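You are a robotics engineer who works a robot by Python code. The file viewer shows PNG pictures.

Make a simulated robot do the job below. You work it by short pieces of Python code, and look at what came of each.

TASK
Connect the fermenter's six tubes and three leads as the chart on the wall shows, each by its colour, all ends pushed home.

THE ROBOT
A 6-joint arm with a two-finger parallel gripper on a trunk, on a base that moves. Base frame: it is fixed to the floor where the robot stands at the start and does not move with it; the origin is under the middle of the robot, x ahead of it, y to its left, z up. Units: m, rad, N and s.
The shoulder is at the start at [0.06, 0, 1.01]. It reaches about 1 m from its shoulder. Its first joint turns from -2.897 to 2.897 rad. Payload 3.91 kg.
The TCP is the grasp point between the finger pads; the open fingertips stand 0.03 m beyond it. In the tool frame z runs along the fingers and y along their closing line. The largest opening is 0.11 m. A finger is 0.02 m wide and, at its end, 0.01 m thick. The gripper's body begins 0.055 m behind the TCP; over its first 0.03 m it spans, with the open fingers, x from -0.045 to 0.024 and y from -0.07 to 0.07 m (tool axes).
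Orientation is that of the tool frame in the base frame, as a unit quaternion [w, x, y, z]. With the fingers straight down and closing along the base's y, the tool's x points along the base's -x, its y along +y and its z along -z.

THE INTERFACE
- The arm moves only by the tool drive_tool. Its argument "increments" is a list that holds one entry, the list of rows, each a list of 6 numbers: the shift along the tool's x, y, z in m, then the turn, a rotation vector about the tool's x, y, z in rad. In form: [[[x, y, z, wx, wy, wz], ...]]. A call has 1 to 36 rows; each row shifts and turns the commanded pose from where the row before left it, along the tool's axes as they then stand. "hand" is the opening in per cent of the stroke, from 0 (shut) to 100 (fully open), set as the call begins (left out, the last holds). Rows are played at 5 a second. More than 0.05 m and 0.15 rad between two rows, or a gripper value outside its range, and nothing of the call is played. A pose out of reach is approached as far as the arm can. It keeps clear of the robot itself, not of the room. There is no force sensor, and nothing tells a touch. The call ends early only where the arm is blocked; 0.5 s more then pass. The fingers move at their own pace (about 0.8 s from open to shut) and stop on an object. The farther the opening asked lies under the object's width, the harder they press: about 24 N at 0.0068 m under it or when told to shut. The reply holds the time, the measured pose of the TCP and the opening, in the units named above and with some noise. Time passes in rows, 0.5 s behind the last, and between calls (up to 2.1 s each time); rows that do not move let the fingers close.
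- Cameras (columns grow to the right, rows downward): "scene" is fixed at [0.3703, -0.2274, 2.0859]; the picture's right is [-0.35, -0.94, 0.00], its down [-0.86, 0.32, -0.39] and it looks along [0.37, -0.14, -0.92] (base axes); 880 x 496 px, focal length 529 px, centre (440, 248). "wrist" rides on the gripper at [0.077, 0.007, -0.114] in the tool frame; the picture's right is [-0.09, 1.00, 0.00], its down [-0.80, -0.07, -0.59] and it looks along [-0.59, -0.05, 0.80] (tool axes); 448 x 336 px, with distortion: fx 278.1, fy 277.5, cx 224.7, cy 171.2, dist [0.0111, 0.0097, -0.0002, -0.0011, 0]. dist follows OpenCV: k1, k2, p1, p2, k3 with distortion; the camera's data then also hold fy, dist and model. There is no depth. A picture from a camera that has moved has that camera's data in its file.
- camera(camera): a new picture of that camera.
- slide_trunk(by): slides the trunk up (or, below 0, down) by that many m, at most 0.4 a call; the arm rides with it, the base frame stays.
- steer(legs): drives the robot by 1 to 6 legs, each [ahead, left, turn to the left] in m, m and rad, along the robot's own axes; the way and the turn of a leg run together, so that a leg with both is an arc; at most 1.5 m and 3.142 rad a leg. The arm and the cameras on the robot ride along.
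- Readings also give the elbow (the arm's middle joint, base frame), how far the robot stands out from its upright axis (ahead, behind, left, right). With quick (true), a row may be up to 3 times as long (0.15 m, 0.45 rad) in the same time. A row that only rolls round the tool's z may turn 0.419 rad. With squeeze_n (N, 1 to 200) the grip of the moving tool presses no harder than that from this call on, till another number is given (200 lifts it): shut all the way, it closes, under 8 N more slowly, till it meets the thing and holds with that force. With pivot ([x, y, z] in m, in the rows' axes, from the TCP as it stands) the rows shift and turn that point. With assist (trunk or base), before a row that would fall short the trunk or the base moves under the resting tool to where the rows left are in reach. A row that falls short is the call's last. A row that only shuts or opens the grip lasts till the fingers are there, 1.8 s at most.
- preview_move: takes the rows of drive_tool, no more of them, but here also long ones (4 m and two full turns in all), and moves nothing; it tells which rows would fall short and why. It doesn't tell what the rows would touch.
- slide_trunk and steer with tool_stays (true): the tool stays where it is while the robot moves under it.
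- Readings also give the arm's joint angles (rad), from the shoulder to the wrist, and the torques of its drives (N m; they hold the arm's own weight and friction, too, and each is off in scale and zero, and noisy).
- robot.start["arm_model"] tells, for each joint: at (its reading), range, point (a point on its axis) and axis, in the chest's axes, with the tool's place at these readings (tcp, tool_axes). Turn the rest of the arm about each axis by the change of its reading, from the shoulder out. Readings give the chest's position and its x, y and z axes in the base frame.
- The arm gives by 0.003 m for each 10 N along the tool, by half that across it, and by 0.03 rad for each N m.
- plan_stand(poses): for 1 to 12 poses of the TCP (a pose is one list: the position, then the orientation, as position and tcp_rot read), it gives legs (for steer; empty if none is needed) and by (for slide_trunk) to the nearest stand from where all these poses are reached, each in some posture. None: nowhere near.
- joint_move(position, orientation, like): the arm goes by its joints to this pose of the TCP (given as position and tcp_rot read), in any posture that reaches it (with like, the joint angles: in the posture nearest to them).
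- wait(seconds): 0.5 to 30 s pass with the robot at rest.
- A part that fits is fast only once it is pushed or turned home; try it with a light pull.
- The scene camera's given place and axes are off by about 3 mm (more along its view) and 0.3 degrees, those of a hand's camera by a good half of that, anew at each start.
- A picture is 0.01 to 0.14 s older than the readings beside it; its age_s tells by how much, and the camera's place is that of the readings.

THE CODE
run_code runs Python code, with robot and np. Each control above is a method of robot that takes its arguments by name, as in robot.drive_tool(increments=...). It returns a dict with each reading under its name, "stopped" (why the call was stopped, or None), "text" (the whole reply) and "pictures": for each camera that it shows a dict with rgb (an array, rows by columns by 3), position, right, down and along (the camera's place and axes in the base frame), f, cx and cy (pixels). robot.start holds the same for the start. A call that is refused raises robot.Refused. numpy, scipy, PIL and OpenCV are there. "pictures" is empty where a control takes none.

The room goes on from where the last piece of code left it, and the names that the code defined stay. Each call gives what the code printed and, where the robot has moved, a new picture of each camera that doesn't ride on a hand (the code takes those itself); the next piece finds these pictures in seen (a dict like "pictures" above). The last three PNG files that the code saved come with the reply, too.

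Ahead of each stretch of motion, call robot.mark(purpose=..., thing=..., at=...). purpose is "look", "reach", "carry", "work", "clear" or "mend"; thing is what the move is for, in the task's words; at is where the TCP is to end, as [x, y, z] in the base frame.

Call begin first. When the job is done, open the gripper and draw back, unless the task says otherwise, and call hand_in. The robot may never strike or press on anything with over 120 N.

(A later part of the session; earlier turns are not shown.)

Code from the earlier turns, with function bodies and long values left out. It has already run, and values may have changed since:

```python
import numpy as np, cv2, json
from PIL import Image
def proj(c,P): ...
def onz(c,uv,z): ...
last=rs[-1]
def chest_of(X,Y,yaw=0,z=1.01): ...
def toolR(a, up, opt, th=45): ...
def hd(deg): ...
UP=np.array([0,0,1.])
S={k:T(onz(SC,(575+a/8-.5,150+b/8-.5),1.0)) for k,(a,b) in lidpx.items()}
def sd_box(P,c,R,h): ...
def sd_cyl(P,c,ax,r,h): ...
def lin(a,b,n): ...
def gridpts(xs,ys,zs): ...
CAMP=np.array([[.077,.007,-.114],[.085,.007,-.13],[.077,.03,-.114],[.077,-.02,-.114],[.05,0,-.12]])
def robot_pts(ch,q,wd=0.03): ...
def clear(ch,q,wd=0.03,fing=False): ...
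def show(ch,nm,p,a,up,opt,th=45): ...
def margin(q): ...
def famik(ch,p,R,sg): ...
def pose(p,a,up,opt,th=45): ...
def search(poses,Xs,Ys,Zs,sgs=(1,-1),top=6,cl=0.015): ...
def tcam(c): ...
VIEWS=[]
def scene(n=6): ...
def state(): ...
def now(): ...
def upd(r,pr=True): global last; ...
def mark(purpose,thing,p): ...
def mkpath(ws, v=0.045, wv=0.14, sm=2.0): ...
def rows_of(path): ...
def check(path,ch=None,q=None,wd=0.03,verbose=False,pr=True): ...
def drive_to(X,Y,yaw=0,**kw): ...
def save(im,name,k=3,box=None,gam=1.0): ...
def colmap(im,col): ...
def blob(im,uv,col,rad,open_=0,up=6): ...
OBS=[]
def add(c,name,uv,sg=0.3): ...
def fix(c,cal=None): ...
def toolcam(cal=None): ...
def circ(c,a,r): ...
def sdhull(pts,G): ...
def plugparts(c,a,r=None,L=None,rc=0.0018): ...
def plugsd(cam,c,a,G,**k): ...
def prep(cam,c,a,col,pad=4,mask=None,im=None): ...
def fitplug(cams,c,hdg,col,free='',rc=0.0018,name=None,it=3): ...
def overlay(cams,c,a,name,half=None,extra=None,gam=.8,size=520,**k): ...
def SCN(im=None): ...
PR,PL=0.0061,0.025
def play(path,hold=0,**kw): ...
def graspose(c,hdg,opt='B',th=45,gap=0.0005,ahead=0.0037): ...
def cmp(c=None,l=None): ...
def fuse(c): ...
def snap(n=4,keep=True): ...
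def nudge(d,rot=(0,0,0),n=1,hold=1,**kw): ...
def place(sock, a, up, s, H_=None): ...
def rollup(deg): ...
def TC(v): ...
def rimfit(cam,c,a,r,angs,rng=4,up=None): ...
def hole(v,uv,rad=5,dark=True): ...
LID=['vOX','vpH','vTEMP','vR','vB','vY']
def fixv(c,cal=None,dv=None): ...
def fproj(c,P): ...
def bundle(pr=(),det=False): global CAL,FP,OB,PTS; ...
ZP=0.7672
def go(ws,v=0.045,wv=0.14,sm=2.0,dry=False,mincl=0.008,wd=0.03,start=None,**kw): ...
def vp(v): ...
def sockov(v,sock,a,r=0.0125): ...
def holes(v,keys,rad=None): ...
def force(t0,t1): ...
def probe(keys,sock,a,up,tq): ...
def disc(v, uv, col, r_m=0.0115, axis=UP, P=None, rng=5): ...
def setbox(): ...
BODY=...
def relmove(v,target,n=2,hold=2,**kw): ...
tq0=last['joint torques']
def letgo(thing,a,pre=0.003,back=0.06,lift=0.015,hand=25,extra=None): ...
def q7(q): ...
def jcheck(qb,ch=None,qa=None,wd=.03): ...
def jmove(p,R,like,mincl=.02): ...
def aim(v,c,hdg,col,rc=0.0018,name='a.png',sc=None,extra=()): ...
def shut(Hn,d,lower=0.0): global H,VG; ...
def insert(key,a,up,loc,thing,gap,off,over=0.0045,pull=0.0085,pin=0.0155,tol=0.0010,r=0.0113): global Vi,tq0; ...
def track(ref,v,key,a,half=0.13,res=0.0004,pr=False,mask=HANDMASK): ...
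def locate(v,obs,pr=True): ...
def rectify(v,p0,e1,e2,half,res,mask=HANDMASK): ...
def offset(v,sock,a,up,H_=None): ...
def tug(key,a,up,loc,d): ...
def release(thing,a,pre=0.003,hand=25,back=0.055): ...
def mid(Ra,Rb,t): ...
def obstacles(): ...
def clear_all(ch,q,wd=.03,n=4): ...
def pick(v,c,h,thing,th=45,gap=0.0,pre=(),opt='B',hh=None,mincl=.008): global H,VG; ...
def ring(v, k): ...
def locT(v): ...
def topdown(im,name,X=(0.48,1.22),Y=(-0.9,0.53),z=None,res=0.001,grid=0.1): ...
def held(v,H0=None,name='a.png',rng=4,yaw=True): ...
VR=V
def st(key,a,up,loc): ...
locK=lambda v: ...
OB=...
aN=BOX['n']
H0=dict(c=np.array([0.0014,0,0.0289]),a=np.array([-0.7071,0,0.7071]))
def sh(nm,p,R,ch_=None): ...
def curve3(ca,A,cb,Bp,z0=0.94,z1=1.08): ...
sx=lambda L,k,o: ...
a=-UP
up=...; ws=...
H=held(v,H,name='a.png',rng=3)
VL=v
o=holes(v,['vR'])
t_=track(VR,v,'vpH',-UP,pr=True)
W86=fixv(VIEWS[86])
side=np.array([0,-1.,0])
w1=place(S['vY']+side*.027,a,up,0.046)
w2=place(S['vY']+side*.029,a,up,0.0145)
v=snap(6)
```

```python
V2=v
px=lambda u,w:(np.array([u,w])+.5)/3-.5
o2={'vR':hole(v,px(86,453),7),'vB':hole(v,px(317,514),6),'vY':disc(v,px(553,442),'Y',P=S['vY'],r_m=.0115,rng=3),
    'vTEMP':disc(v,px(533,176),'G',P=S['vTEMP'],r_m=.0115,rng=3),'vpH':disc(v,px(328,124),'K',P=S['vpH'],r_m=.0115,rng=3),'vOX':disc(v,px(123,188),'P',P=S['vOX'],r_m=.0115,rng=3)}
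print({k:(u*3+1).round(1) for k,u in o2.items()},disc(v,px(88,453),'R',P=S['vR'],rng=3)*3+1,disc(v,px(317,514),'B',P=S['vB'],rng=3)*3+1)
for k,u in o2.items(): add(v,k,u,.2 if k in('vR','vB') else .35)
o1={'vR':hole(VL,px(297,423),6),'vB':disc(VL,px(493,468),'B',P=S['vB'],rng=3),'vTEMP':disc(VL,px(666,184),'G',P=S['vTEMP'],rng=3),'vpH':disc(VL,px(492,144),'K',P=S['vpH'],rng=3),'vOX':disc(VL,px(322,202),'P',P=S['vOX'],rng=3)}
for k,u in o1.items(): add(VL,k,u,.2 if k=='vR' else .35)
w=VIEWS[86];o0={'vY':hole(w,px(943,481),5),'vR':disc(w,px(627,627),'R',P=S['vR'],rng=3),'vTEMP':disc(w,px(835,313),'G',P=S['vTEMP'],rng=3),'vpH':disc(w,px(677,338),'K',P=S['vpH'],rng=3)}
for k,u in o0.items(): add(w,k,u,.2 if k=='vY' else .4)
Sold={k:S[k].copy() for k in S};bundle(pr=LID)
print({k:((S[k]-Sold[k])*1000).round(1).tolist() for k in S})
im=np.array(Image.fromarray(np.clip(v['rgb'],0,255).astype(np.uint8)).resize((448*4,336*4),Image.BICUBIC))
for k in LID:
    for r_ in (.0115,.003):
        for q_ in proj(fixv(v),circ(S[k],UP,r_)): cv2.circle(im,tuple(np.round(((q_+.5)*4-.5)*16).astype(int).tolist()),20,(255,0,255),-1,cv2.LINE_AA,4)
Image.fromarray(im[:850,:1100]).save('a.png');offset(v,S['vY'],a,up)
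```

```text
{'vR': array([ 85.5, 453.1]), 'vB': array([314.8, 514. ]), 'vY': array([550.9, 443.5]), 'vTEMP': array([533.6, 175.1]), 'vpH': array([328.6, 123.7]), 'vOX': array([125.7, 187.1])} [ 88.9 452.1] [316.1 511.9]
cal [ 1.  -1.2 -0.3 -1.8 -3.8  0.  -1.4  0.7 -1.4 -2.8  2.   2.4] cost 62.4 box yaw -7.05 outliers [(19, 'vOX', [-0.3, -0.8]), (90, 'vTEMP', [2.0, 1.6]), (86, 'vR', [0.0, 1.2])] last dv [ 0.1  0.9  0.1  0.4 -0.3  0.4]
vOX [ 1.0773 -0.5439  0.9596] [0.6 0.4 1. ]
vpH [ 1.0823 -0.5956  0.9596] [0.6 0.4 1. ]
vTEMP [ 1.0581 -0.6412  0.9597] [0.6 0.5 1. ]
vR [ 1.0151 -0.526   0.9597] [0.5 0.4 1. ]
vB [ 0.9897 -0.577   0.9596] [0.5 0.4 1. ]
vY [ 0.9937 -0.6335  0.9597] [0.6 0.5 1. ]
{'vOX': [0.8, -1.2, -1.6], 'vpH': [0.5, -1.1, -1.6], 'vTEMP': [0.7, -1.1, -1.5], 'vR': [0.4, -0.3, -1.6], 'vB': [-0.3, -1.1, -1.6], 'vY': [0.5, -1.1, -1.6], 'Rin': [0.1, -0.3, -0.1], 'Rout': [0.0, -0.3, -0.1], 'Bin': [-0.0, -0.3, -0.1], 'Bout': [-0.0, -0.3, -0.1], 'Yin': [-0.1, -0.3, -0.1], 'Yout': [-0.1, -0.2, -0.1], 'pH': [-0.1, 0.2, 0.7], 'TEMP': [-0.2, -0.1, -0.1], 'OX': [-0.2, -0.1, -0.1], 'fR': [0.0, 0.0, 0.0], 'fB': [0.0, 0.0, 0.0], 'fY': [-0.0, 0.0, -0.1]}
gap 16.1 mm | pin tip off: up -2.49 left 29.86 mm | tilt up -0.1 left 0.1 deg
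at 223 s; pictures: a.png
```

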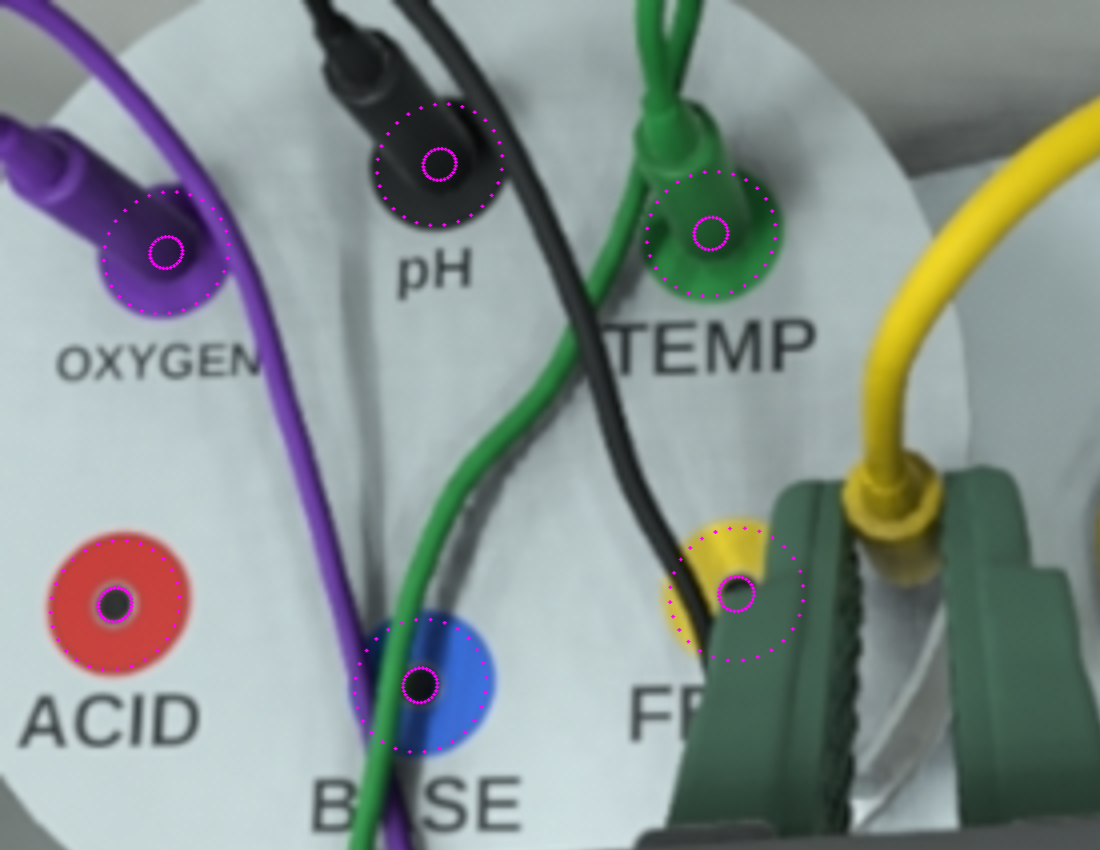

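```python
locY=lambda v:holes(v,['vR','vB'],6)+track(V2,v,'vY',-UP)
go([place(S['vY'],a,up,0.0142)+(0.015,)],start=vp(V2),hold=2)
v=snap(6);ob=locY(v);locate(v,ob);gap,off=offset(v,S['vY'],a,up);save(v['rgb'],'b.png',k=3,gam=.8)
Hc=held(v,H,name='a.png',rng=2)
```

```text
rows 4 ok True minJ6 0.82 dq [0.01 0.02 0.04 0.   0.02 0.01] clear (0.069, 'body/vessel', 3) with fingers (0.019, 'fing/vessel', 2) end [0.58 1.05 0.61 0.4  0.82 2.53]
t 224.7 stop None tcp [ 0.9713 -0.6304  1.0056] w 0.012 q [0.578 1.051 0.614 0.398 0.817 2.532] chest [ 0.2182 -0.1811  1.0106]
  err mm [-0.9  0.  -0.8] mrad [-2.2 -0.7 -1.8]
locate [ 0.4 -0.2  0.8 -2.2 -0.5  0.9] n 14 rms px 0.25
gap 14.2 mm | pin tip off: up 1.02 left 0.43 mm | tilt up -0.1 left 0.2 deg
front shift up -1.27 y -0.09 | rear up 0.06 y -0.01 mm
held {'c': array([ 0.0025, -0.    ,  0.0301]), 'a': array([-0.6381, -0.002 ,  0.77  ])} angle to z -39.6
at 225 s; pictures: scene, b.png, a.png
```

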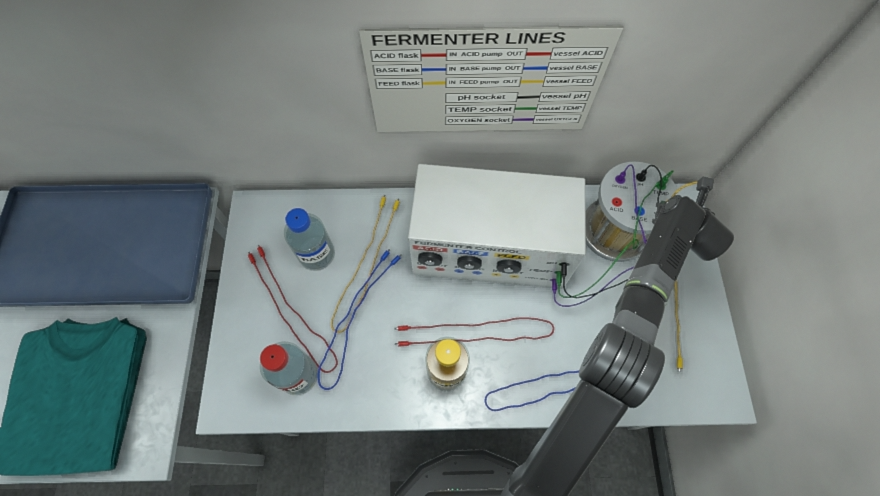

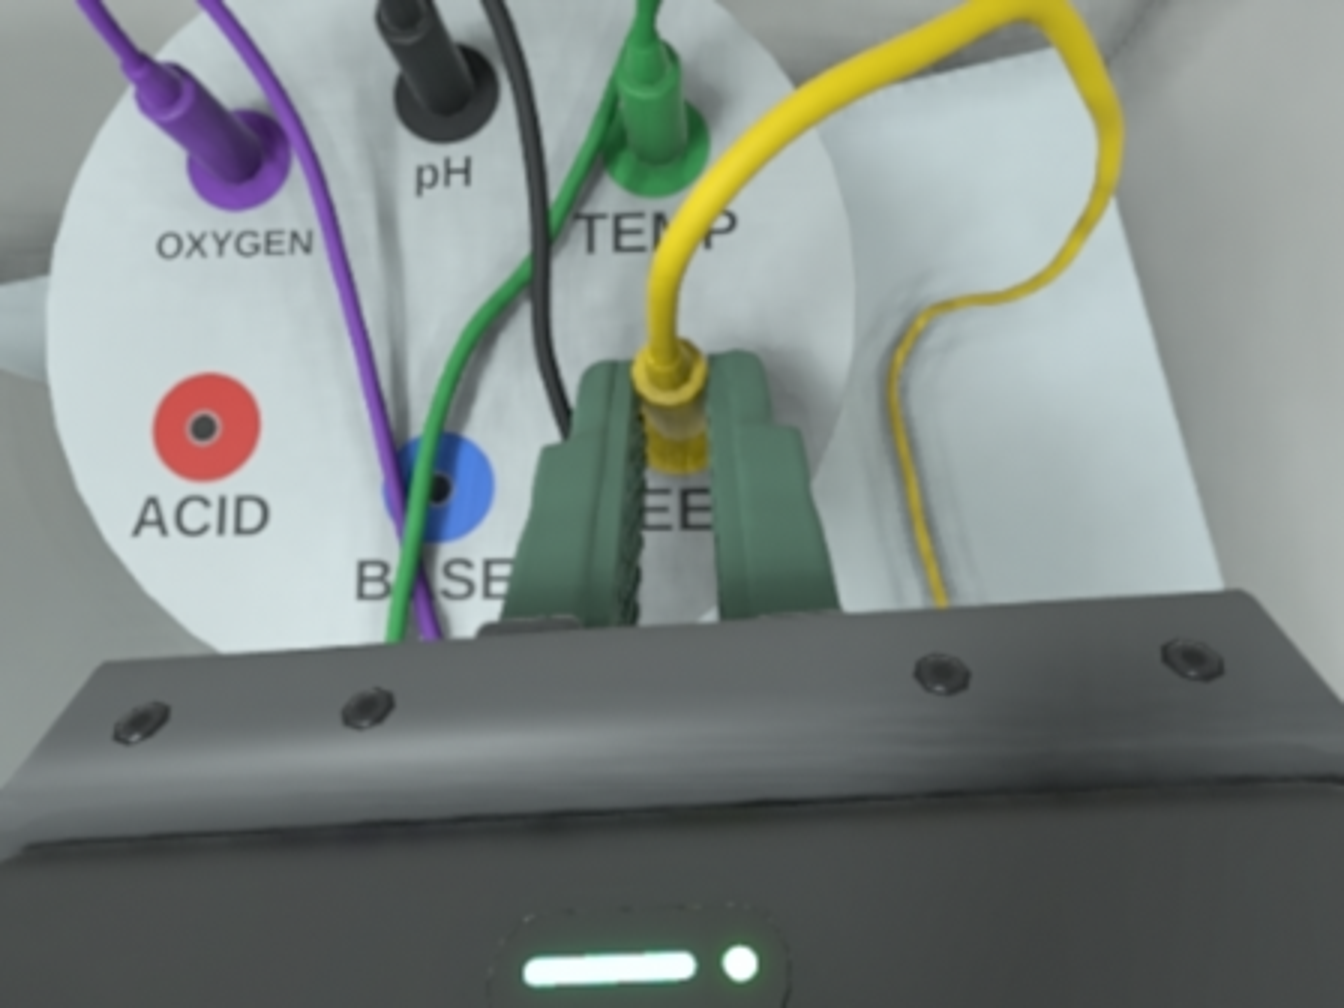

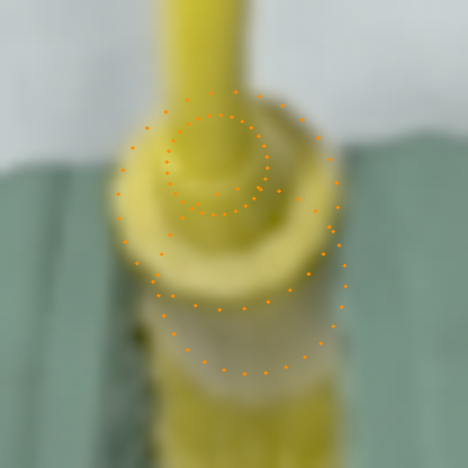

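```python
Hc=held(V2,H,name='a.png',rng=2);offset(v,S['vY'],a,up,Hc);offset(v,S['vY'],a,up,H)
overlay([TC(V2),TC(v)],Hc['c'],Hc['a'],'b.png',half=26,size=520,gam=.6,extra=sockov(v,S['vY'],a,.0122))
```

```text
front shift up -1.29 y -0.40 | rear up 0.00 y -0.06 mm
held {'c': array([ 0.0025, -0.0002,  0.0301]), 'a': array([-0.6391, -0.0082,  0.7691])} angle to z -39.7
gap 14.2 mm | pin tip off: up -0.90 left 0.11 mm | tilt up -3.1 left -0.2 deg
gap 14.2 mm | pin tip off: up 1.02 left 0.43 mm | tilt up -0.1 left 0.2 deg
at 225 s; pictures: a.png, b.png
```

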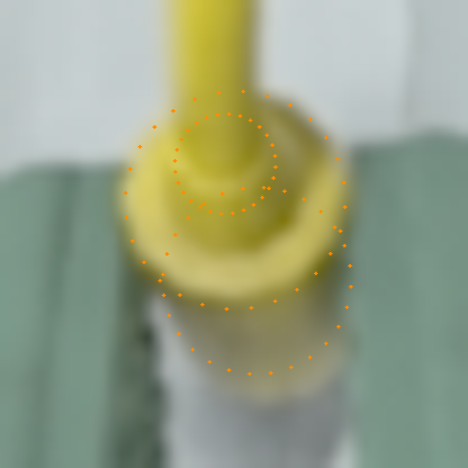

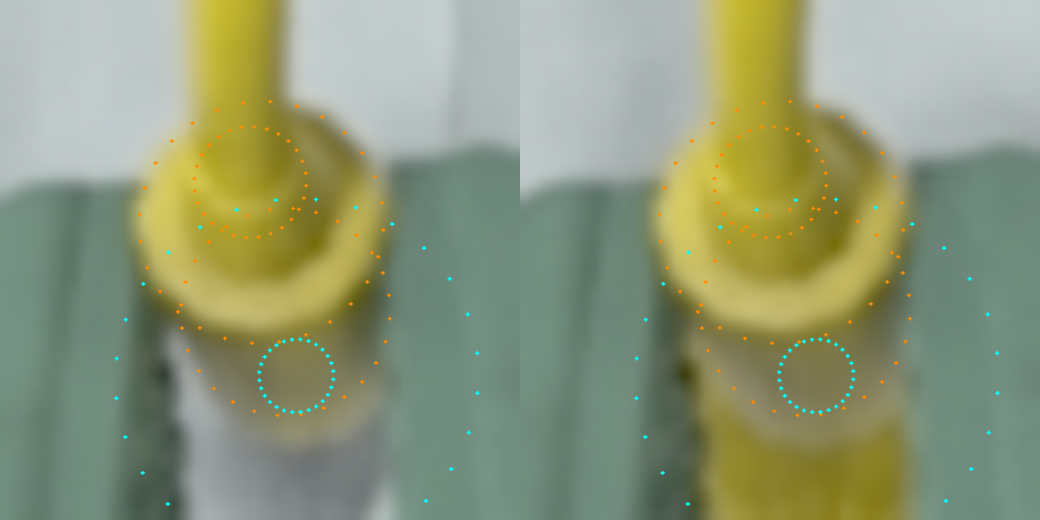

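```python
def tweak(H_,front=0.,rear=0.,y=0.):
    a_=H_['a']/np.linalg.norm(H_['a']);u=np.array([0,0,-1.]);u=u-a_*(u@a_);u/=np.linalg.norm(u)
    F=H_['c']+a_*PL/2+u*front+np.array([0,y,0]);Bk=H_['c']-a_*PL/2+u*rear+np.array([0,y,0]);a2=(F-Bk)/np.linalg.norm(F-Bk);return dict(c=F-a2*PL/2,a=a2)
H=tweak(H,0.0004);gap,off=offset(v,S['vY'],a,up)
def insert2(key,a,up,loc,thing,gap,off,over=0.0045,pull=0.0075,pin=0.0130,tol=0.0010,mid_=0.004):
    global Vi,tq0
    sock=S[key];mark('work',thing,place(sock,a,up,0)[0])
    def look(tq=None):
        v=snap(6);locate(v,loc(v),False);g,o=offset(v,sock,a,up)
        if tq is not None: F=force(tq,last['joint torques']);print('   force',F.round(1),'along %.1f'%(F@a))
        return v,g,o
    if gap>pin+0.003: nudge(a*(gap-pin-0.0005)-off,n=3,hold=2);v0,gap,off=look()
    else: v0=VIEWS[-1]
    for i in range(2):
        if np.linalg.norm(off)>tol: nudge(a*min(0.0005,max(gap-pin,0))-off*0.8,n=1,hold=2);v0,gap,off=look()
    Vi=[v0];tq0=last['joint torques']
    if np.linalg.norm(off)<tol*1.3:
        nudge(a*(gap-mid_)-off*.5,n=3,hold=1);v1,gap,off=look(tq0);Vi.append(v1)
        if gap<mid_+0.0028:
            nudge(a*(gap+over),n=2,hold=2);v2,gap,off=look(tq0);Vi.append(v2)
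            if gap<0.0015 and pull:
                nudge(-a*pull,n=2,hold=2);v3,gap,off=look(tq0);Vi.append(v3)
    overlay([TC(v) for v in Vi],H['c'],H['a'],'b.png',half=30,size=390,gam=.6,extra=sockov(Vi[-1],sock,a,.0122));return gap,off
gap,off=insert2('vY',a,up,locY,'yellow tube',gap,off,over=0.005,pull=0)
```

```text
gap 14.2 mm | pin tip off: up 1.61 left 0.43 mm | tilt up 0.8 left 0.2 deg
t 225.5 stop None tcp [ 0.9746 -0.6285  1.0036] w 0.012 q [0.574 1.056 0.609 0.396 0.817 2.538] chest [ 0.2182 -0.1811  1.0106]
gap 13.1 mm | pin tip off: up -0.66 left -0.72 mm | tilt up 0.8 left 0.2 deg
t 226.6 stop None tcp [ 0.9731 -0.6297  0.9986] w 0.0123 q [0.578 1.059 0.616 0.412 0.806 2.517] chest [ 0.218  -0.1812  1.0107]
gap 7.7 mm | pin tip off: up -0.39 left 0.24 mm | tilt up 0.5 left 0.1 deg
   force [-3.1  2.4 -6.7] along 6.7
at 227 s; pictures: scene, b.png
```

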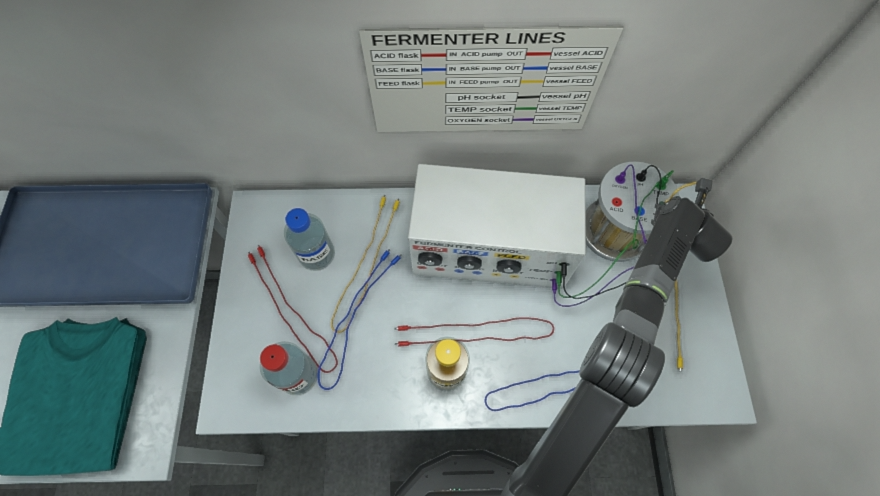

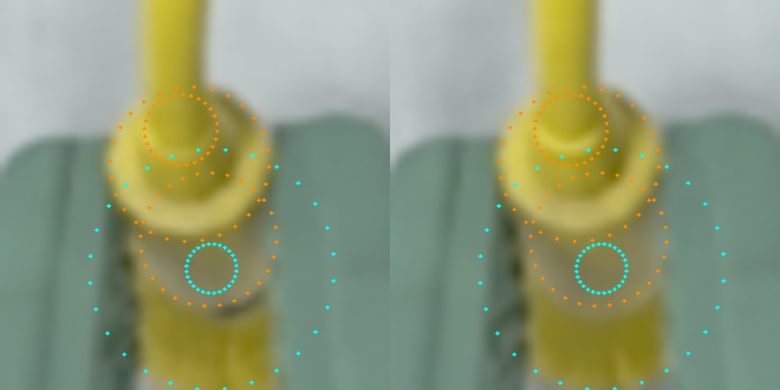

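```python
g=tug('vY',a,up,locY,0.005)
```

```text
t 227.3 stop None tcp [ 0.973  -0.6306  0.9977] w 0.0123 q [0.579 1.066 0.613 0.421 0.803 2.51 ] chest [ 0.2174 -0.1809  1.0098]
gap 5.8 mm | pin tip off: up -0.37 left 0.27 mm | tilt up 0.3 left 0.0 deg
   force [ -1.6   0.7 -12.6] along 12.6
at 227 s; pictures: scene
```

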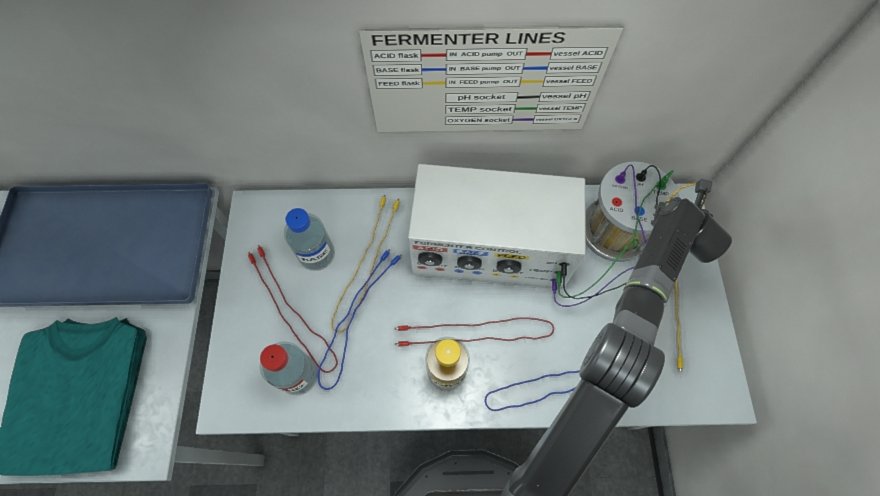

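```python
v=VIEWS[-1];overlay([TC(Vi[0]),TC(Vi[1]),TC(v)],H['c'],H['a'],'b.png',half=30,size=480,gam=.6,extra=sockov(v,S['vY'],a,.0122));save(v['rgb'],'a.png',k=3,gam=.8)
```

```text
at 227 s; pictures: b.png, a.png
```

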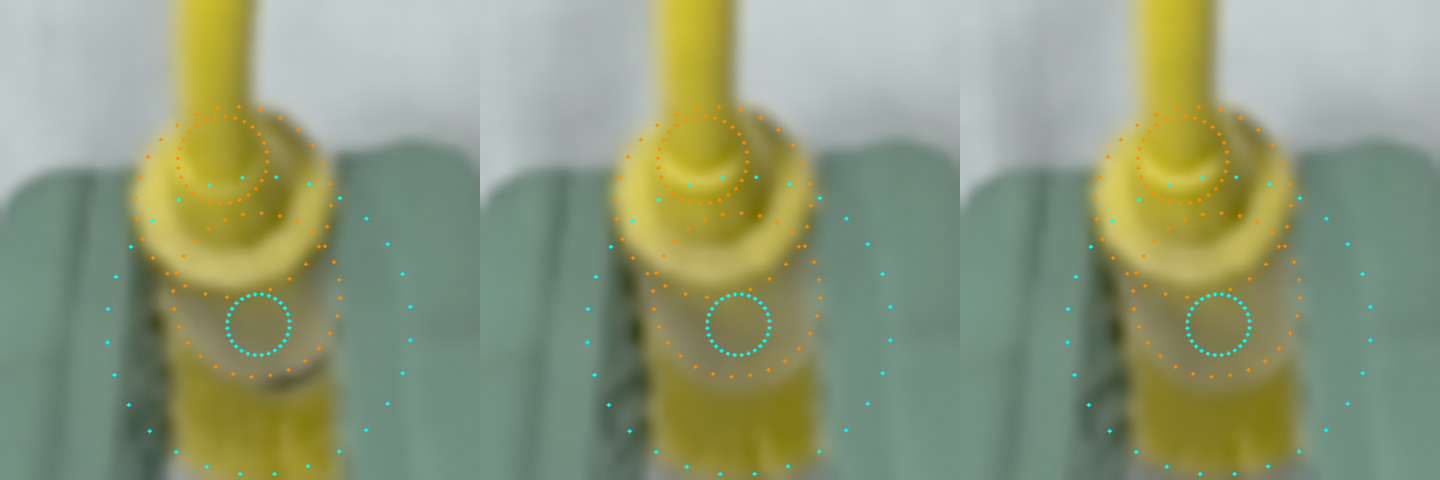

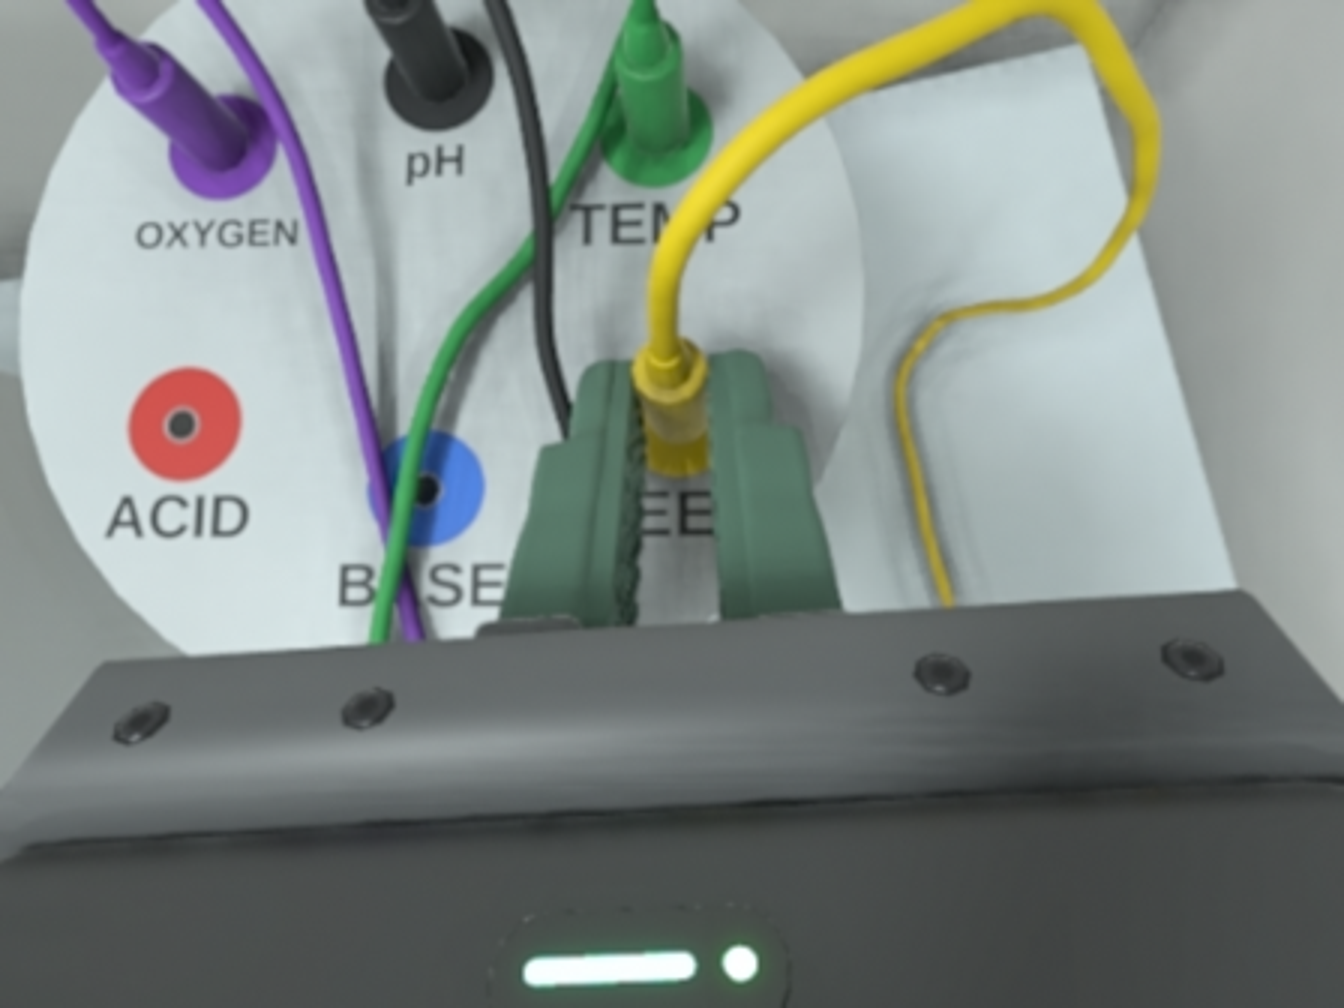

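```python
g=tug('vY',a,up,locY,0.007)
```

```text
t 228.2 stop None tcp [ 0.9715 -0.6304  0.9941] w 0.0123 q [0.579 1.066 0.625 0.429 0.784 2.499] chest [ 0.2171 -0.1808  1.0098]
gap 2.2 mm | pin tip off: up -0.06 left 0.31 mm | tilt up -0.3 left 0.2 deg
   force [ -2.3   2.1 -16.3] along 16.3
at 228 s; pictures: scene
```

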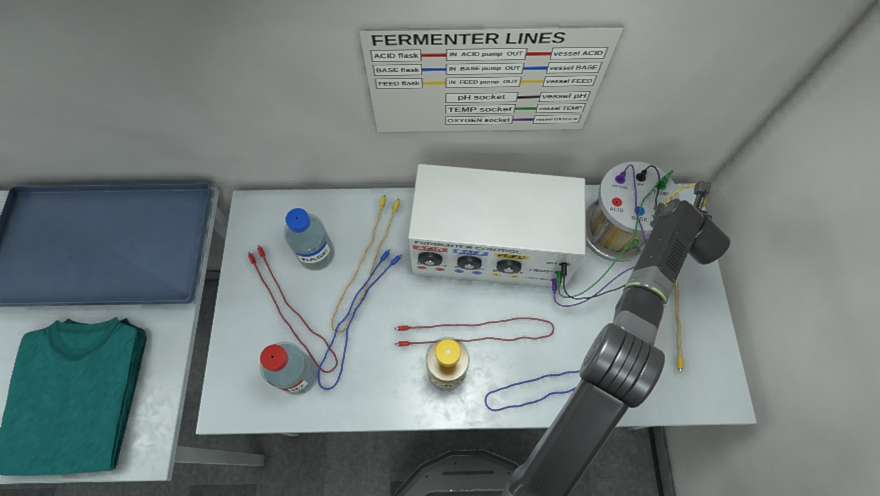

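```python
g=tug('vY',a,up,locY,0.0059)
```

```text
t 228.9 stop None tcp [ 0.9721 -0.6311  0.9936] w 0.0123 q [0.579 1.063 0.639 0.433 0.759 2.494] chest [ 0.2167 -0.1803  1.0091]
gap 2.1 mm | pin tip off: up -0.06 left 0.47 mm | tilt up -0.9 left 0.5 deg
   force [ -2.5   4.4 -23.8] along 23.8
at 229 s; pictures: scene
```

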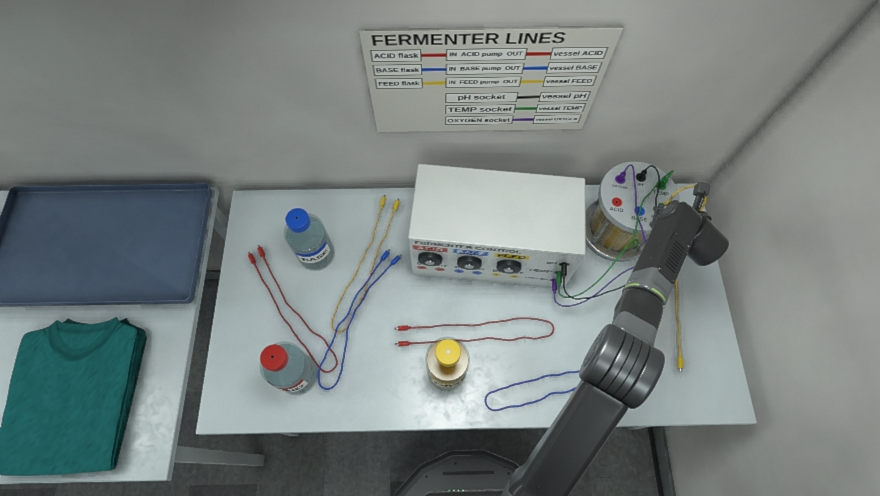

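```python
g=tug('vY',a,up,locY,0.0059)
overlay([TC(Vi[1]),TC(VIEWS[-2]),TC(VIEWS[-1])],H['c'],H['a'],'b.png',half=30,size=480,gam=.6,extra=sockov(VIEWS[-1],S['vY'],a,.0122))
```

```text
t 229.6 stop None tcp [ 0.972  -0.6286  0.9884] w 0.0124 q [0.581 1.066 0.642 0.44  0.756 2.489] chest [ 0.2167 -0.1802  1.009 ]
gap -2.5 mm | pin tip off: up 0.73 left 0.47 mm | tilt up -0.9 left 0.3 deg
   force [ -1.8   2.5 -26. ] along 26.0
at 230 s; pictures: scene, b.png
```

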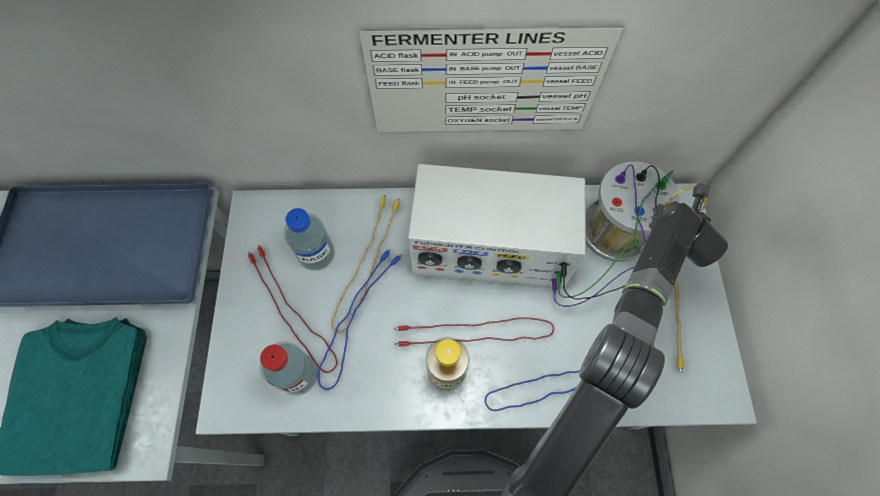

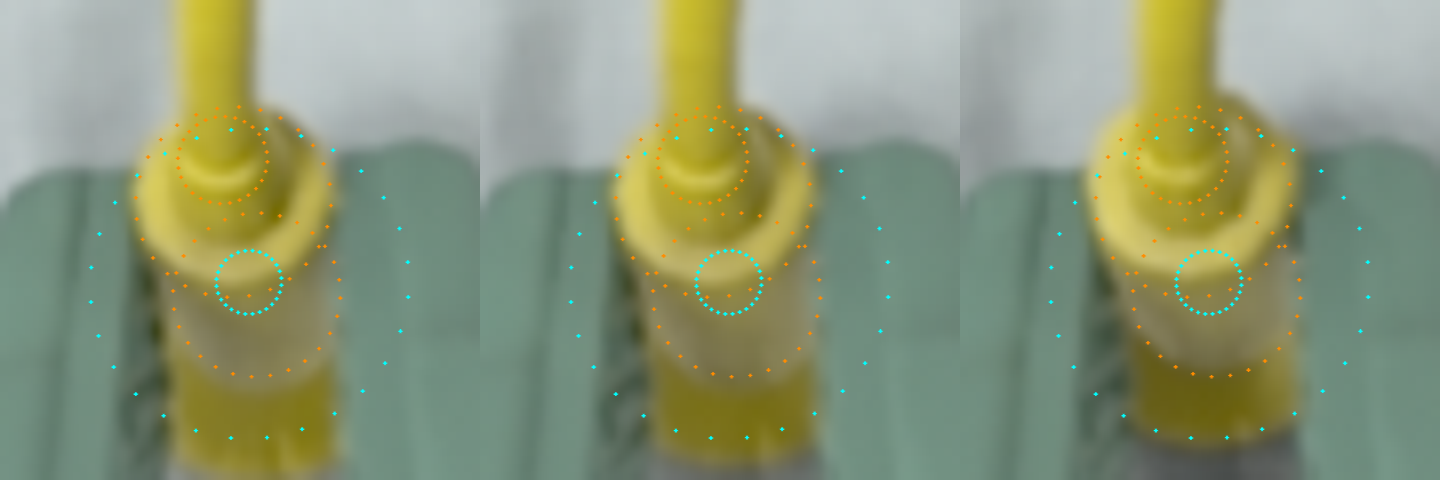

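```python
H['c']=H['c']-H['a']*0.0025
g=tug('vY',a,up,locY,-0.0200)
overlay([TC(VIEWS[-2]),TC(VIEWS[-1])],H['c'],H['a'],'b.png',half=30,size=480,gam=.6,extra=sockov(VIEWS[-1],S['vY'],a,.0122))
```

```text
t 230.5 stop None tcp [ 0.9721 -0.6309  0.9897] w 0.0123 q [0.576 1.07  0.618 0.401 0.806 2.525] chest [ 0.2184 -0.1803  1.0099]
gap 0.1 mm | pin tip off: up 1.06 left 0.47 mm | tilt up 1.4 left 0.0 deg
   force [4.8 1.5 1.4] along -1.4
at 231 s; pictures: scene, b.png
```

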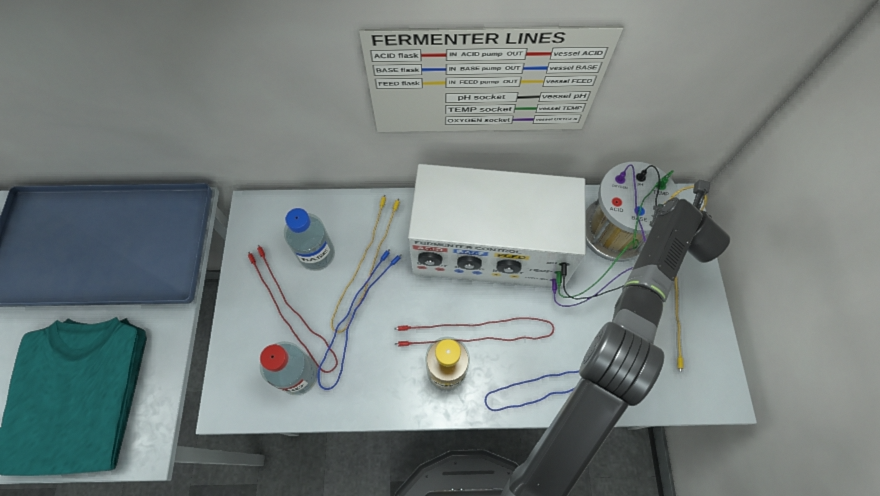

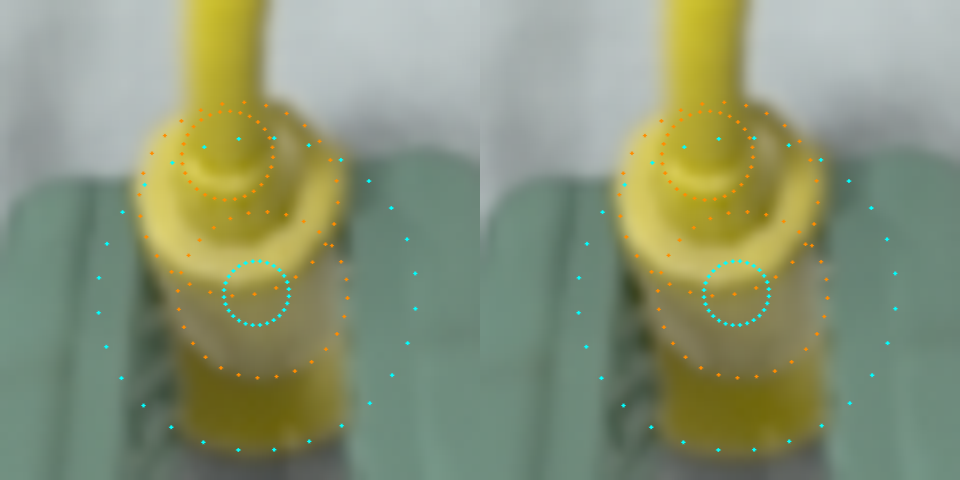

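```python
g=tug('vY',a,up,locY,-0.0025)
sc=scene(8);SS=SCN(sc);cg=onz(SS,np.array([679.5,362.]),ZP);print(cg)
c2,h2=fitplug([SS],cg,160,'Y',rc=.0025,name='a.png')
pg,Rg=graspose(c2,h2);ch,q=state();sh('pick2',pg,Rg);sh('hover',pg-0.055*Rg[:,2]+UP*0.025,Rg)
```

```text
t 231.2 stop None tcp [ 0.9724 -0.631   0.9899] w 0.0123 q [0.576 1.072 0.611 0.398 0.815 2.529] chest [ 0.2187 -0.1803  1.0101]
gap 0.2 mm | pin tip off: up 1.00 left 0.44 mm | tilt up 1.7 left -0.0 deg
   force [ 6.1 -0.6  4.4] along -4.4
[ 0.6647 -0.6894  0.7672]
plug [ 0.6636 -0.6903  0.7672] hdg 171.3 r,L [0.0065 0.025 ] pitch 0.0 rms 0.087
pick2
    ([0.85, 1.51, 0.25, 2.63, -1.98, -0.75], (0.035, 'cam/table'))
    ([0.7, 1.55, 0.34, -0.4, 1.93, 2.59], (0.035, 'cam/table'))
hover
at 231 s; pictures: scene, a.png
```

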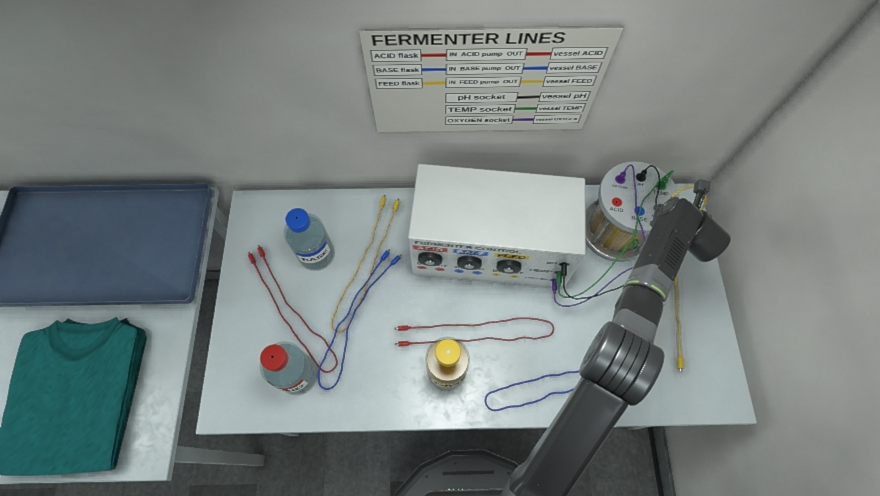

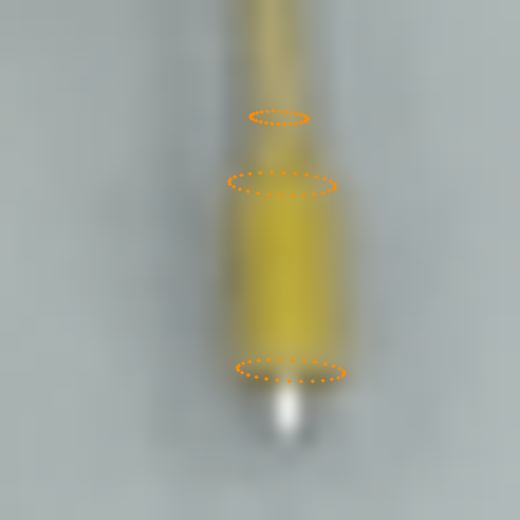

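```python
ph=pg-0.05*Rg[:,2]+UP*0.025
for Y in (-0.26,-0.30,-0.36):
    c_=chest_of(0.225,Y);print('Y',Y)
    for nm,(p_,R_) in [('hover',(ph,Rg)),('pick',(pg,Rg))]+[('Yout %d'%r_,place(S['Yout'],aN,rollup(r_),0.03,H0)) for r_ in (-15,0,15,25)]:
        q_=famik(c_,p_,R_,1);print('  ',nm,None if q_ is None else (q_.round(2),clear_all(c_,q_,n=2)))
```

```text
Y -0.26
   hover (array([ 0.59,  1.36,  0.58, -0.33,  1.92,  2.71]), [(0.026, 'fore/vessel'), (0.028, 'wrist/vessel')])
   pick (array([ 0.61,  1.37,  0.74, -0.32,  1.75,  2.75]), [(0.001, 'fing/table'), (0.035, 'cam/table')])
   Yout -15 (array([ 0.22,  0.81,  1.77,  2.28,  0.34, -2.19]), [(0.024, 'fing/pumpY'), (0.034, 'fing/box')])
   Yout 0 None
   Yout 15 (array([ 0.04,  0.85,  1.95, -2.62,  0.51,  2.55]), [(0.033, 'wrist/fY'), (0.034, 'fing/box')])
   Yout 25 (array([-0.06,  0.88,  1.96, -2.37,  0.64,  2.29]), [(0.009, 'wrist/fY'), (0.032, 'fing/pumpY')])
Y -0.3
   hover (array([ 0.54,  1.29,  0.73, -0.29,  1.86,  2.77]), [(0.028, 'fore/vessel'), (0.03, 'wrist/vessel')])
   pick (array([ 0.56,  1.31,  0.87, -0.29,  1.69,  2.81]), [(0.001, 'fing/table'), (0.035, 'cam/table')])
   Yout -15 (array([ 0.15,  0.81,  1.81,  2.5 ,  0.34, -2.36]), [(0.024, 'fing/pumpY'), (0.034, 'fing/box')])
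   Yout 0 None
   Yout 15 (array([-0.08,  0.86,  1.95, -2.47,  0.54,  2.5 ]), [(0.033, 'wrist/fY'), (0.034, 'fing/box')])
   Yout 25 (array([-0.17,  0.89,  1.95, -2.22,  0.67,  2.25]), [(0.009, 'wrist/fY'), (0.032, 'fing/pumpY')])
Y -0.36
   hover (array([ 0.47,  1.21,  0.89, -0.23,  1.79,  2.87]), [(0.032, 'fore/vessel'), (0.034, 'wrist/vessel')])
   pick (array([ 0.48,  1.25,  1.02, -0.23,  1.63,  2.89]), [(0.001, 'fing/table'), (0.035, 'cam/table')])
   Yout -15 (array([ 0.02,  0.83,  1.85,  2.83,  0.36, -2.59]), [(0.024, 'fing/pumpY'), (0.034, 'fing/box')])
   Yout 0 (array([-0.1 ,  0.84,  1.92, -2.75,  0.42,  2.94]), [(0.029, 'fing/pumpY'), (0.034, 'fing/box')])
   Yout 15 (array([-0.25,  0.87,  1.93, -2.23,  0.57,  2.41]), [(0.033, 'wrist/fY'), (0.034, 'fing/box')])
   Yout 25 (array([-0.34,  0.91,  1.91, -2.01,  0.7 ,  2.17]), [(0.009, 'wrist/fY'), (0.032, 'fing/pumpY')])
at 231 s; pictures: none, as the robot has not moved
```

```python
def geo_clear(p,R,wd=0.03):
    # clearance of the hand alone (no arm)
    out=[]
    for g,P,r in (('body',p+BODY@R.T,0),('cam',p+CAMP@R.T,.02),('wrist',p-np.linspace(.15,.25,5)[:,None]*R[:,2],.048)):
        for k,f in OB.items(): out.append((round(float(f(P).min()-r),3),g+'/'+k))
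    return sorted(out)[:2]
for k,rolls in (('Yout',(-15,0,10)),('Yin',(-30,-15,0)),('Bout',(-20,-35,-45,-55)),('Bin',(-45,-55,-65,55,65)),('Rout',(25,35,45,55)),('Rin',(0,15,25))):
    for r_ in rolls:
        print(k,r_,*['s%d %s'%(s_*1000,geo_clear(*place(S[k],aN,rollup(r_),s_,H0))) for s_ in (0.034,0.015,0)])
```

```text
Yout -15 s34 [(0.043, 'body/pumpY'), (0.047, 'body/plug_TEMP')] s15 [(0.024, 'body/pumpY'), (0.028, 'body/plug_TEMP')] s0 [(0.009, 'body/pumpY'), (0.013, 'body/plug_TEMP')]
Yout 0 s34 [(0.043, 'body/pumpY'), (0.052, 'body/fY')] s15 [(0.024, 'body/pumpY'), (0.04, 'body/pumpB')] s0 [(0.009, 'body/pumpY'), (0.026, 'body/pumpB')]
Yout 10 s34 [(0.042, 'body/fY'), (0.043, 'body/pumpY')] s15 [(0.024, 'body/pumpY'), (0.038, 'body/pumpB')] s0 [(0.009, 'body/pumpY'), (0.023, 'body/pumpB')]
Yin -30 s34 [(0.038, 'cam/fY'), (0.043, 'body/pumpY')] s15 [(0.024, 'body/pumpY'), (0.045, 'body/pumpB')] s0 [(0.009, 'body/pumpY'), (0.033, 'body/pumpB')]
Yin -15 s34 [(0.025, 'cam/fY'), (0.039, 'body/fY')] s15 [(0.024, 'body/pumpY'), (0.034, 'cam/fY')] s0 [(0.009, 'body/pumpY'), (0.022, 'body/pumpB')]
Yin 0 s34 [(0.013, 'cam/fY'), (0.025, 'body/fY')] s15 [(0.023, 'cam/fY'), (0.024, 'body/pumpY')] s0 [(0.009, 'body/pumpY'), (0.015, 'body/pumpB')]
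Bout -20 s34 [(-0.013, 'cam/fY'), (0.021, 'body/fY')] s15 [(0.002, 'cam/fY'), (0.024, 'body/pumpY')] s0 [(0.009, 'body/pumpY'), (0.011, 'body/pumpB')]
Bout -35 s34 [(-0.001, 'cam/fY'), (0.035, 'body/fY')] s15 [(0.011, 'cam/fY'), (0.024, 'body/pumpY')] s0 [(0.009, 'body/pumpY'), (0.017, 'body/pumpB')]
Bout -45 s34 [(0.007, 'cam/fY'), (0.043, 'body/pumpY')] s15 [(0.018, 'cam/fY'), (0.024, 'body/pumpY')] s0 [(0.009, 'body/pumpY'), (0.025, 'body/pumpB')]
Bout -55 s34 [(0.015, 'cam/fY'), (0.029, 'body/table')] s15 [(0.024, 'body/pumpY'), (0.025, 'cam/fY')] s0 [(0.009, 'body/pumpY'), (0.029, 'body/table')]
Bin -45 s34 [(-0.025, 'cam/fY'), (0.021, 'wrist/fY')] s15 [(-0.012, 'cam/fY'), (0.024, 'body/pumpB')] s0 [(-0.0, 'cam/fY'), (0.009, 'body/pumpB')]
Bin -55 s34 [(-0.021, 'cam/fY'), (0.029, 'body/table')] s15 [(-0.007, 'cam/fY'), (0.025, 'body/pumpB')] s0 [(0.004, 'cam/fY'), (0.012, 'body/pumpB')]
Bin -65 s34 [(-0.015, 'cam/fY'), (0.016, 'body/table')] s15 [(-0.003, 'cam/fY'), (0.016, 'body/table')] s0 [(0.008, 'cam/fY'), (0.016, 'body/pumpB')]
Bin 55 s34 [(-0.025, 'cam/fY'), (0.021, 'wrist/fY')] s15 [(-0.012, 'cam/fY'), (0.024, 'body/pumpR')] s0 [(-0.0, 'cam/fY'), (0.009, 'body/pumpR')]
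Bin 65 s34 [(-0.022, 'cam/fY'), (0.016, 'body/table')] s15 [(-0.01, 'cam/fY'), (0.016, 'body/table')] s0 [(0.002, 'cam/fY'), (0.009, 'body/pumpR')]
Rout 25 s34 [(-0.011, 'cam/fY'), (0.02, 'wrist/fY')] s15 [(0.003, 'cam/fY'), (0.024, 'body/pumpR')] s0 [(0.009, 'body/pumpR'), (0.016, 'cam/fY')]
Rout 35 s34 [(-0.004, 'cam/fY'), (0.029, 'body/fY')] s15 [(0.009, 'cam/fY'), (0.024, 'body/pumpR')] s0 [(0.009, 'body/pumpR'), (0.021, 'cam/fY')]
Rout 45 s34 [(0.003, 'cam/fY'), (0.04, 'body/fY')] s15 [(0.015, 'cam/fY'), (0.024, 'body/pumpR')] s0 [(0.009, 'body/pumpR'), (0.026, 'cam/fY')]
Rout 55 s34 [(0.01, 'cam/fY'), (0.029, 'body/table')] s15 [(0.021, 'cam/fY'), (0.025, 'body/pumpR')] s0 [(0.012, 'body/pumpR'), (0.029, 'body/table')]
Rin 0 s34 [(0.008, 'cam/fY'), (0.017, 'wrist/fY')] s15 [(0.02, 'cam/fY'), (0.023, 'wrist/fY')] s0 [(0.009, 'body/pumpR'), (0.026, 'body/pumpB')]
Rin 15 s34 [(0.02, 'cam/fY'), (0.03, 'body/fY')] s15 [(0.024, 'body/pumpR'), (0.03, 'cam/fY')] s0 [(0.009, 'body/pumpR'), (0.039, 'body/box')]
Rin 25 s34 [(0.028, 'cam/fY'), (0.042, 'body/fY')] s15 [(0.028, 'body/pumpR'), (0.037, 'cam/fY')] s0 [(0.015, 'body/pumpR'), (0.039, 'body/box')]
at 231 s; pictures: none, as the robot has not moved
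```

```python
def Hth(th):
    p_,R_=graspose(np.array([0.7,0,ZP]),0,'B',th,gap=0);return dict(c=R_.T@(np.array([0.7,0,ZP])-p_),a=R_.T@hd(0))
SS=SCN(sc)
cr1,hr1=fitplug([SS],np.array([0.766,-0.003,ZP]),92,'R',rc=.0025);cr2,hr2=fitplug([SS],np.array([0.726,-0.004,ZP]),92,'R',rc=.0025)
for th_ in (45,40,35):
  for hh in (92,105,115,125,135): print(th_,hh,geo_clear(*graspose(cr1,hh,'B',th_)),geo_clear(*graspose(cr2,hh,'B',th_)))
for Y in (-0.27,):
    c_=chest_of(0.225,Y);print('Y',Y)
    for nm,(p_,R_) in [('Yout %d'%r_,place(S['Yout'],aN,rollup(r_),0.02,H0)) for r_ in (-15,0)]+[('red1',graspose(cr1,105)),('red2',graspose(cr2,120)),('Rout',place(S['Rout'],aN,rollup(48),0.02,Hth(42))),('Bout',place(S['Bout'],aN,rollup(-45),0.02,Hth(42))),('Bin',place(S['Bin'],aN,rollup(-62),0.015,Hth(40))),('vR190',place(S['vR'],-UP,hd(190),0,H0)),('vR210',place(S['vR'],-UP,hd(210),0,H0))]:
        sh(nm,p_,R_,c_)
```

```text
plug [ 0.7665 -0.0016  0.7672] hdg 91.5 r,L [0.0065 0.025 ] pitch 0.0 rms 0.115
plug [ 0.7267 -0.0037  0.7672] hdg 91.5 r,L [0.0065 0.025 ] pitch 0.0 rms 0.114
45 92 [(-0.011, 'body/fY'), (0.015, 'wrist/fY')] [(-0.046, 'body/fY'), (-0.023, 'wrist/fY')]
45 105 [(0.006, 'wrist/pumpB'), (0.009, 'body/fY')] [(-0.029, 'body/fY'), (0.003, 'wrist/fY')]
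45 115 [(-0.02, 'wrist/pumpB'), (-0.005, 'wrist/box')] [(-0.016, 'body/fY'), (0.016, 'wrist/pumpB')]
45 125 [(-0.032, 'wrist/box'), (-0.032, 'wrist/pumpB')] [(-0.007, 'wrist/pumpB'), (-0.006, 'body/fY')]
45 135 [(-0.056, 'wrist/box'), (-0.043, 'wrist/pumpR')] [(-0.016, 'wrist/box'), (-0.016, 'wrist/pumpB')]
40 92 [(-0.011, 'body/fY'), (0.014, 'wrist/fY')] [(-0.044, 'body/fY'), (-0.026, 'wrist/fY')]
40 105 [(0.009, 'body/fY'), (0.009, 'body/pumpR')] [(-0.029, 'body/fY'), (-0.0, 'wrist/fY')]
40 115 [(-0.004, 'wrist/pumpB'), (-0.002, 'body/pumpR')] [(-0.016, 'body/fY'), (0.018, 'wrist/fY')]
40 125 [(-0.021, 'wrist/box'), (-0.014, 'wrist/pumpR')] [(-0.006, 'body/fY'), (0.011, 'wrist/pumpB')]
40 135 [(-0.042, 'wrist/box'), (-0.034, 'wrist/pumpR')] [(-0.003, 'wrist/box'), (0.001, 'body/fY')]
35 92 [(-0.011, 'body/fY'), (0.013, 'wrist/fY')] [(-0.045, 'body/fY'), (-0.026, 'wrist/fY')]
35 105 [(0.009, 'body/pumpR'), (0.01, 'body/fY')] [(-0.03, 'body/fY'), (-0.003, 'wrist/fY')]
35 115 [(-0.002, 'body/pumpR'), (0.012, 'wrist/pumpB')] [(-0.016, 'body/fY'), (0.014, 'wrist/fY')]
35 125 [(-0.008, 'wrist/box'), (-0.007, 'wrist/pumpR')] [(-0.006, 'body/fY'), (0.029, 'body/pumpR')]
35 135 [(-0.027, 'wrist/box'), (-0.022, 'wrist/pumpR')] [(0.0, 'body/fY'), (0.012, 'wrist/box')]
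Y -0.27
Yout -15
    ([-0.08, 0.84, 1.89, -0.1, -0.41, 0.42], (0.029, 'body/pumpY'))
    ([0.2, 0.82, 1.75, 2.29, 0.32, -2.18], (0.029, 'body/pumpY'))
Yout 0
    ([-0.13, 0.81, 1.74, 0.81, -0.25, -0.61], (0.029, 'body/pumpY'))
red1
    ([-0.15, 1.1, 1.55, -2.09, -0.94, 0.61], (0.008, 'wrist/pumpB'))
    ([-0.28, 1.07, 1.29, 0.96, 1.04, -2.18], (0.004, 'wrist/pumpB'))
red2
    ([-0.15, 1.1, 1.53, -2.28, -1.06, 0.55], (-0.011, 'body/fY'))
    ([-0.31, 1.07, 1.29, 0.85, 1.16, -2.29], (-0.011, 'body/fY'))
Rout
    ([-0.59, 1.07, 1.22, 1.89, -1.12, -2.01], (0.019, 'cam/fY'))
    ([-0.65, 1.11, 1.52, -1.38, 1.07, 1.52], (0.019, 'cam/fY'))
Bout
    ([-0.08, 0.95, 1.92, -0.56, -0.79, 1.15], (0.021, 'cam/fY'))
    ([0.13, 0.91, 1.69, 2.08, 0.66, -1.61], (0.021, 'cam/fY'))
Bin
    ([-0.09, 1.06, 1.88, -0.65, -1.04, 1.37], (0.009, 'cam/fY'))
    ([0.11, 1.02, 1.63, 2.12, 0.9, -1.46], (0.009, 'cam/fY'))
vR190
    ([0.53, 0.93, 1.13, -2.25, -0.63, -1.33], (0.035, 'body/box'))
    ([0.38, 0.9, 0.93, 0.62, 0.7, 2.23], (0.035, 'body/box'))
vR210
    ([0.59, 1.03, 0.93, -2.27, -0.98, -1.54], (0.039, 'body/vessel'))
    ([0.45, 1.0, 0.73, 0.74, 1.05, 1.9], (0.039, 'body/vessel'))
at 231 s; pictures: none, as the robot has not moved
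```

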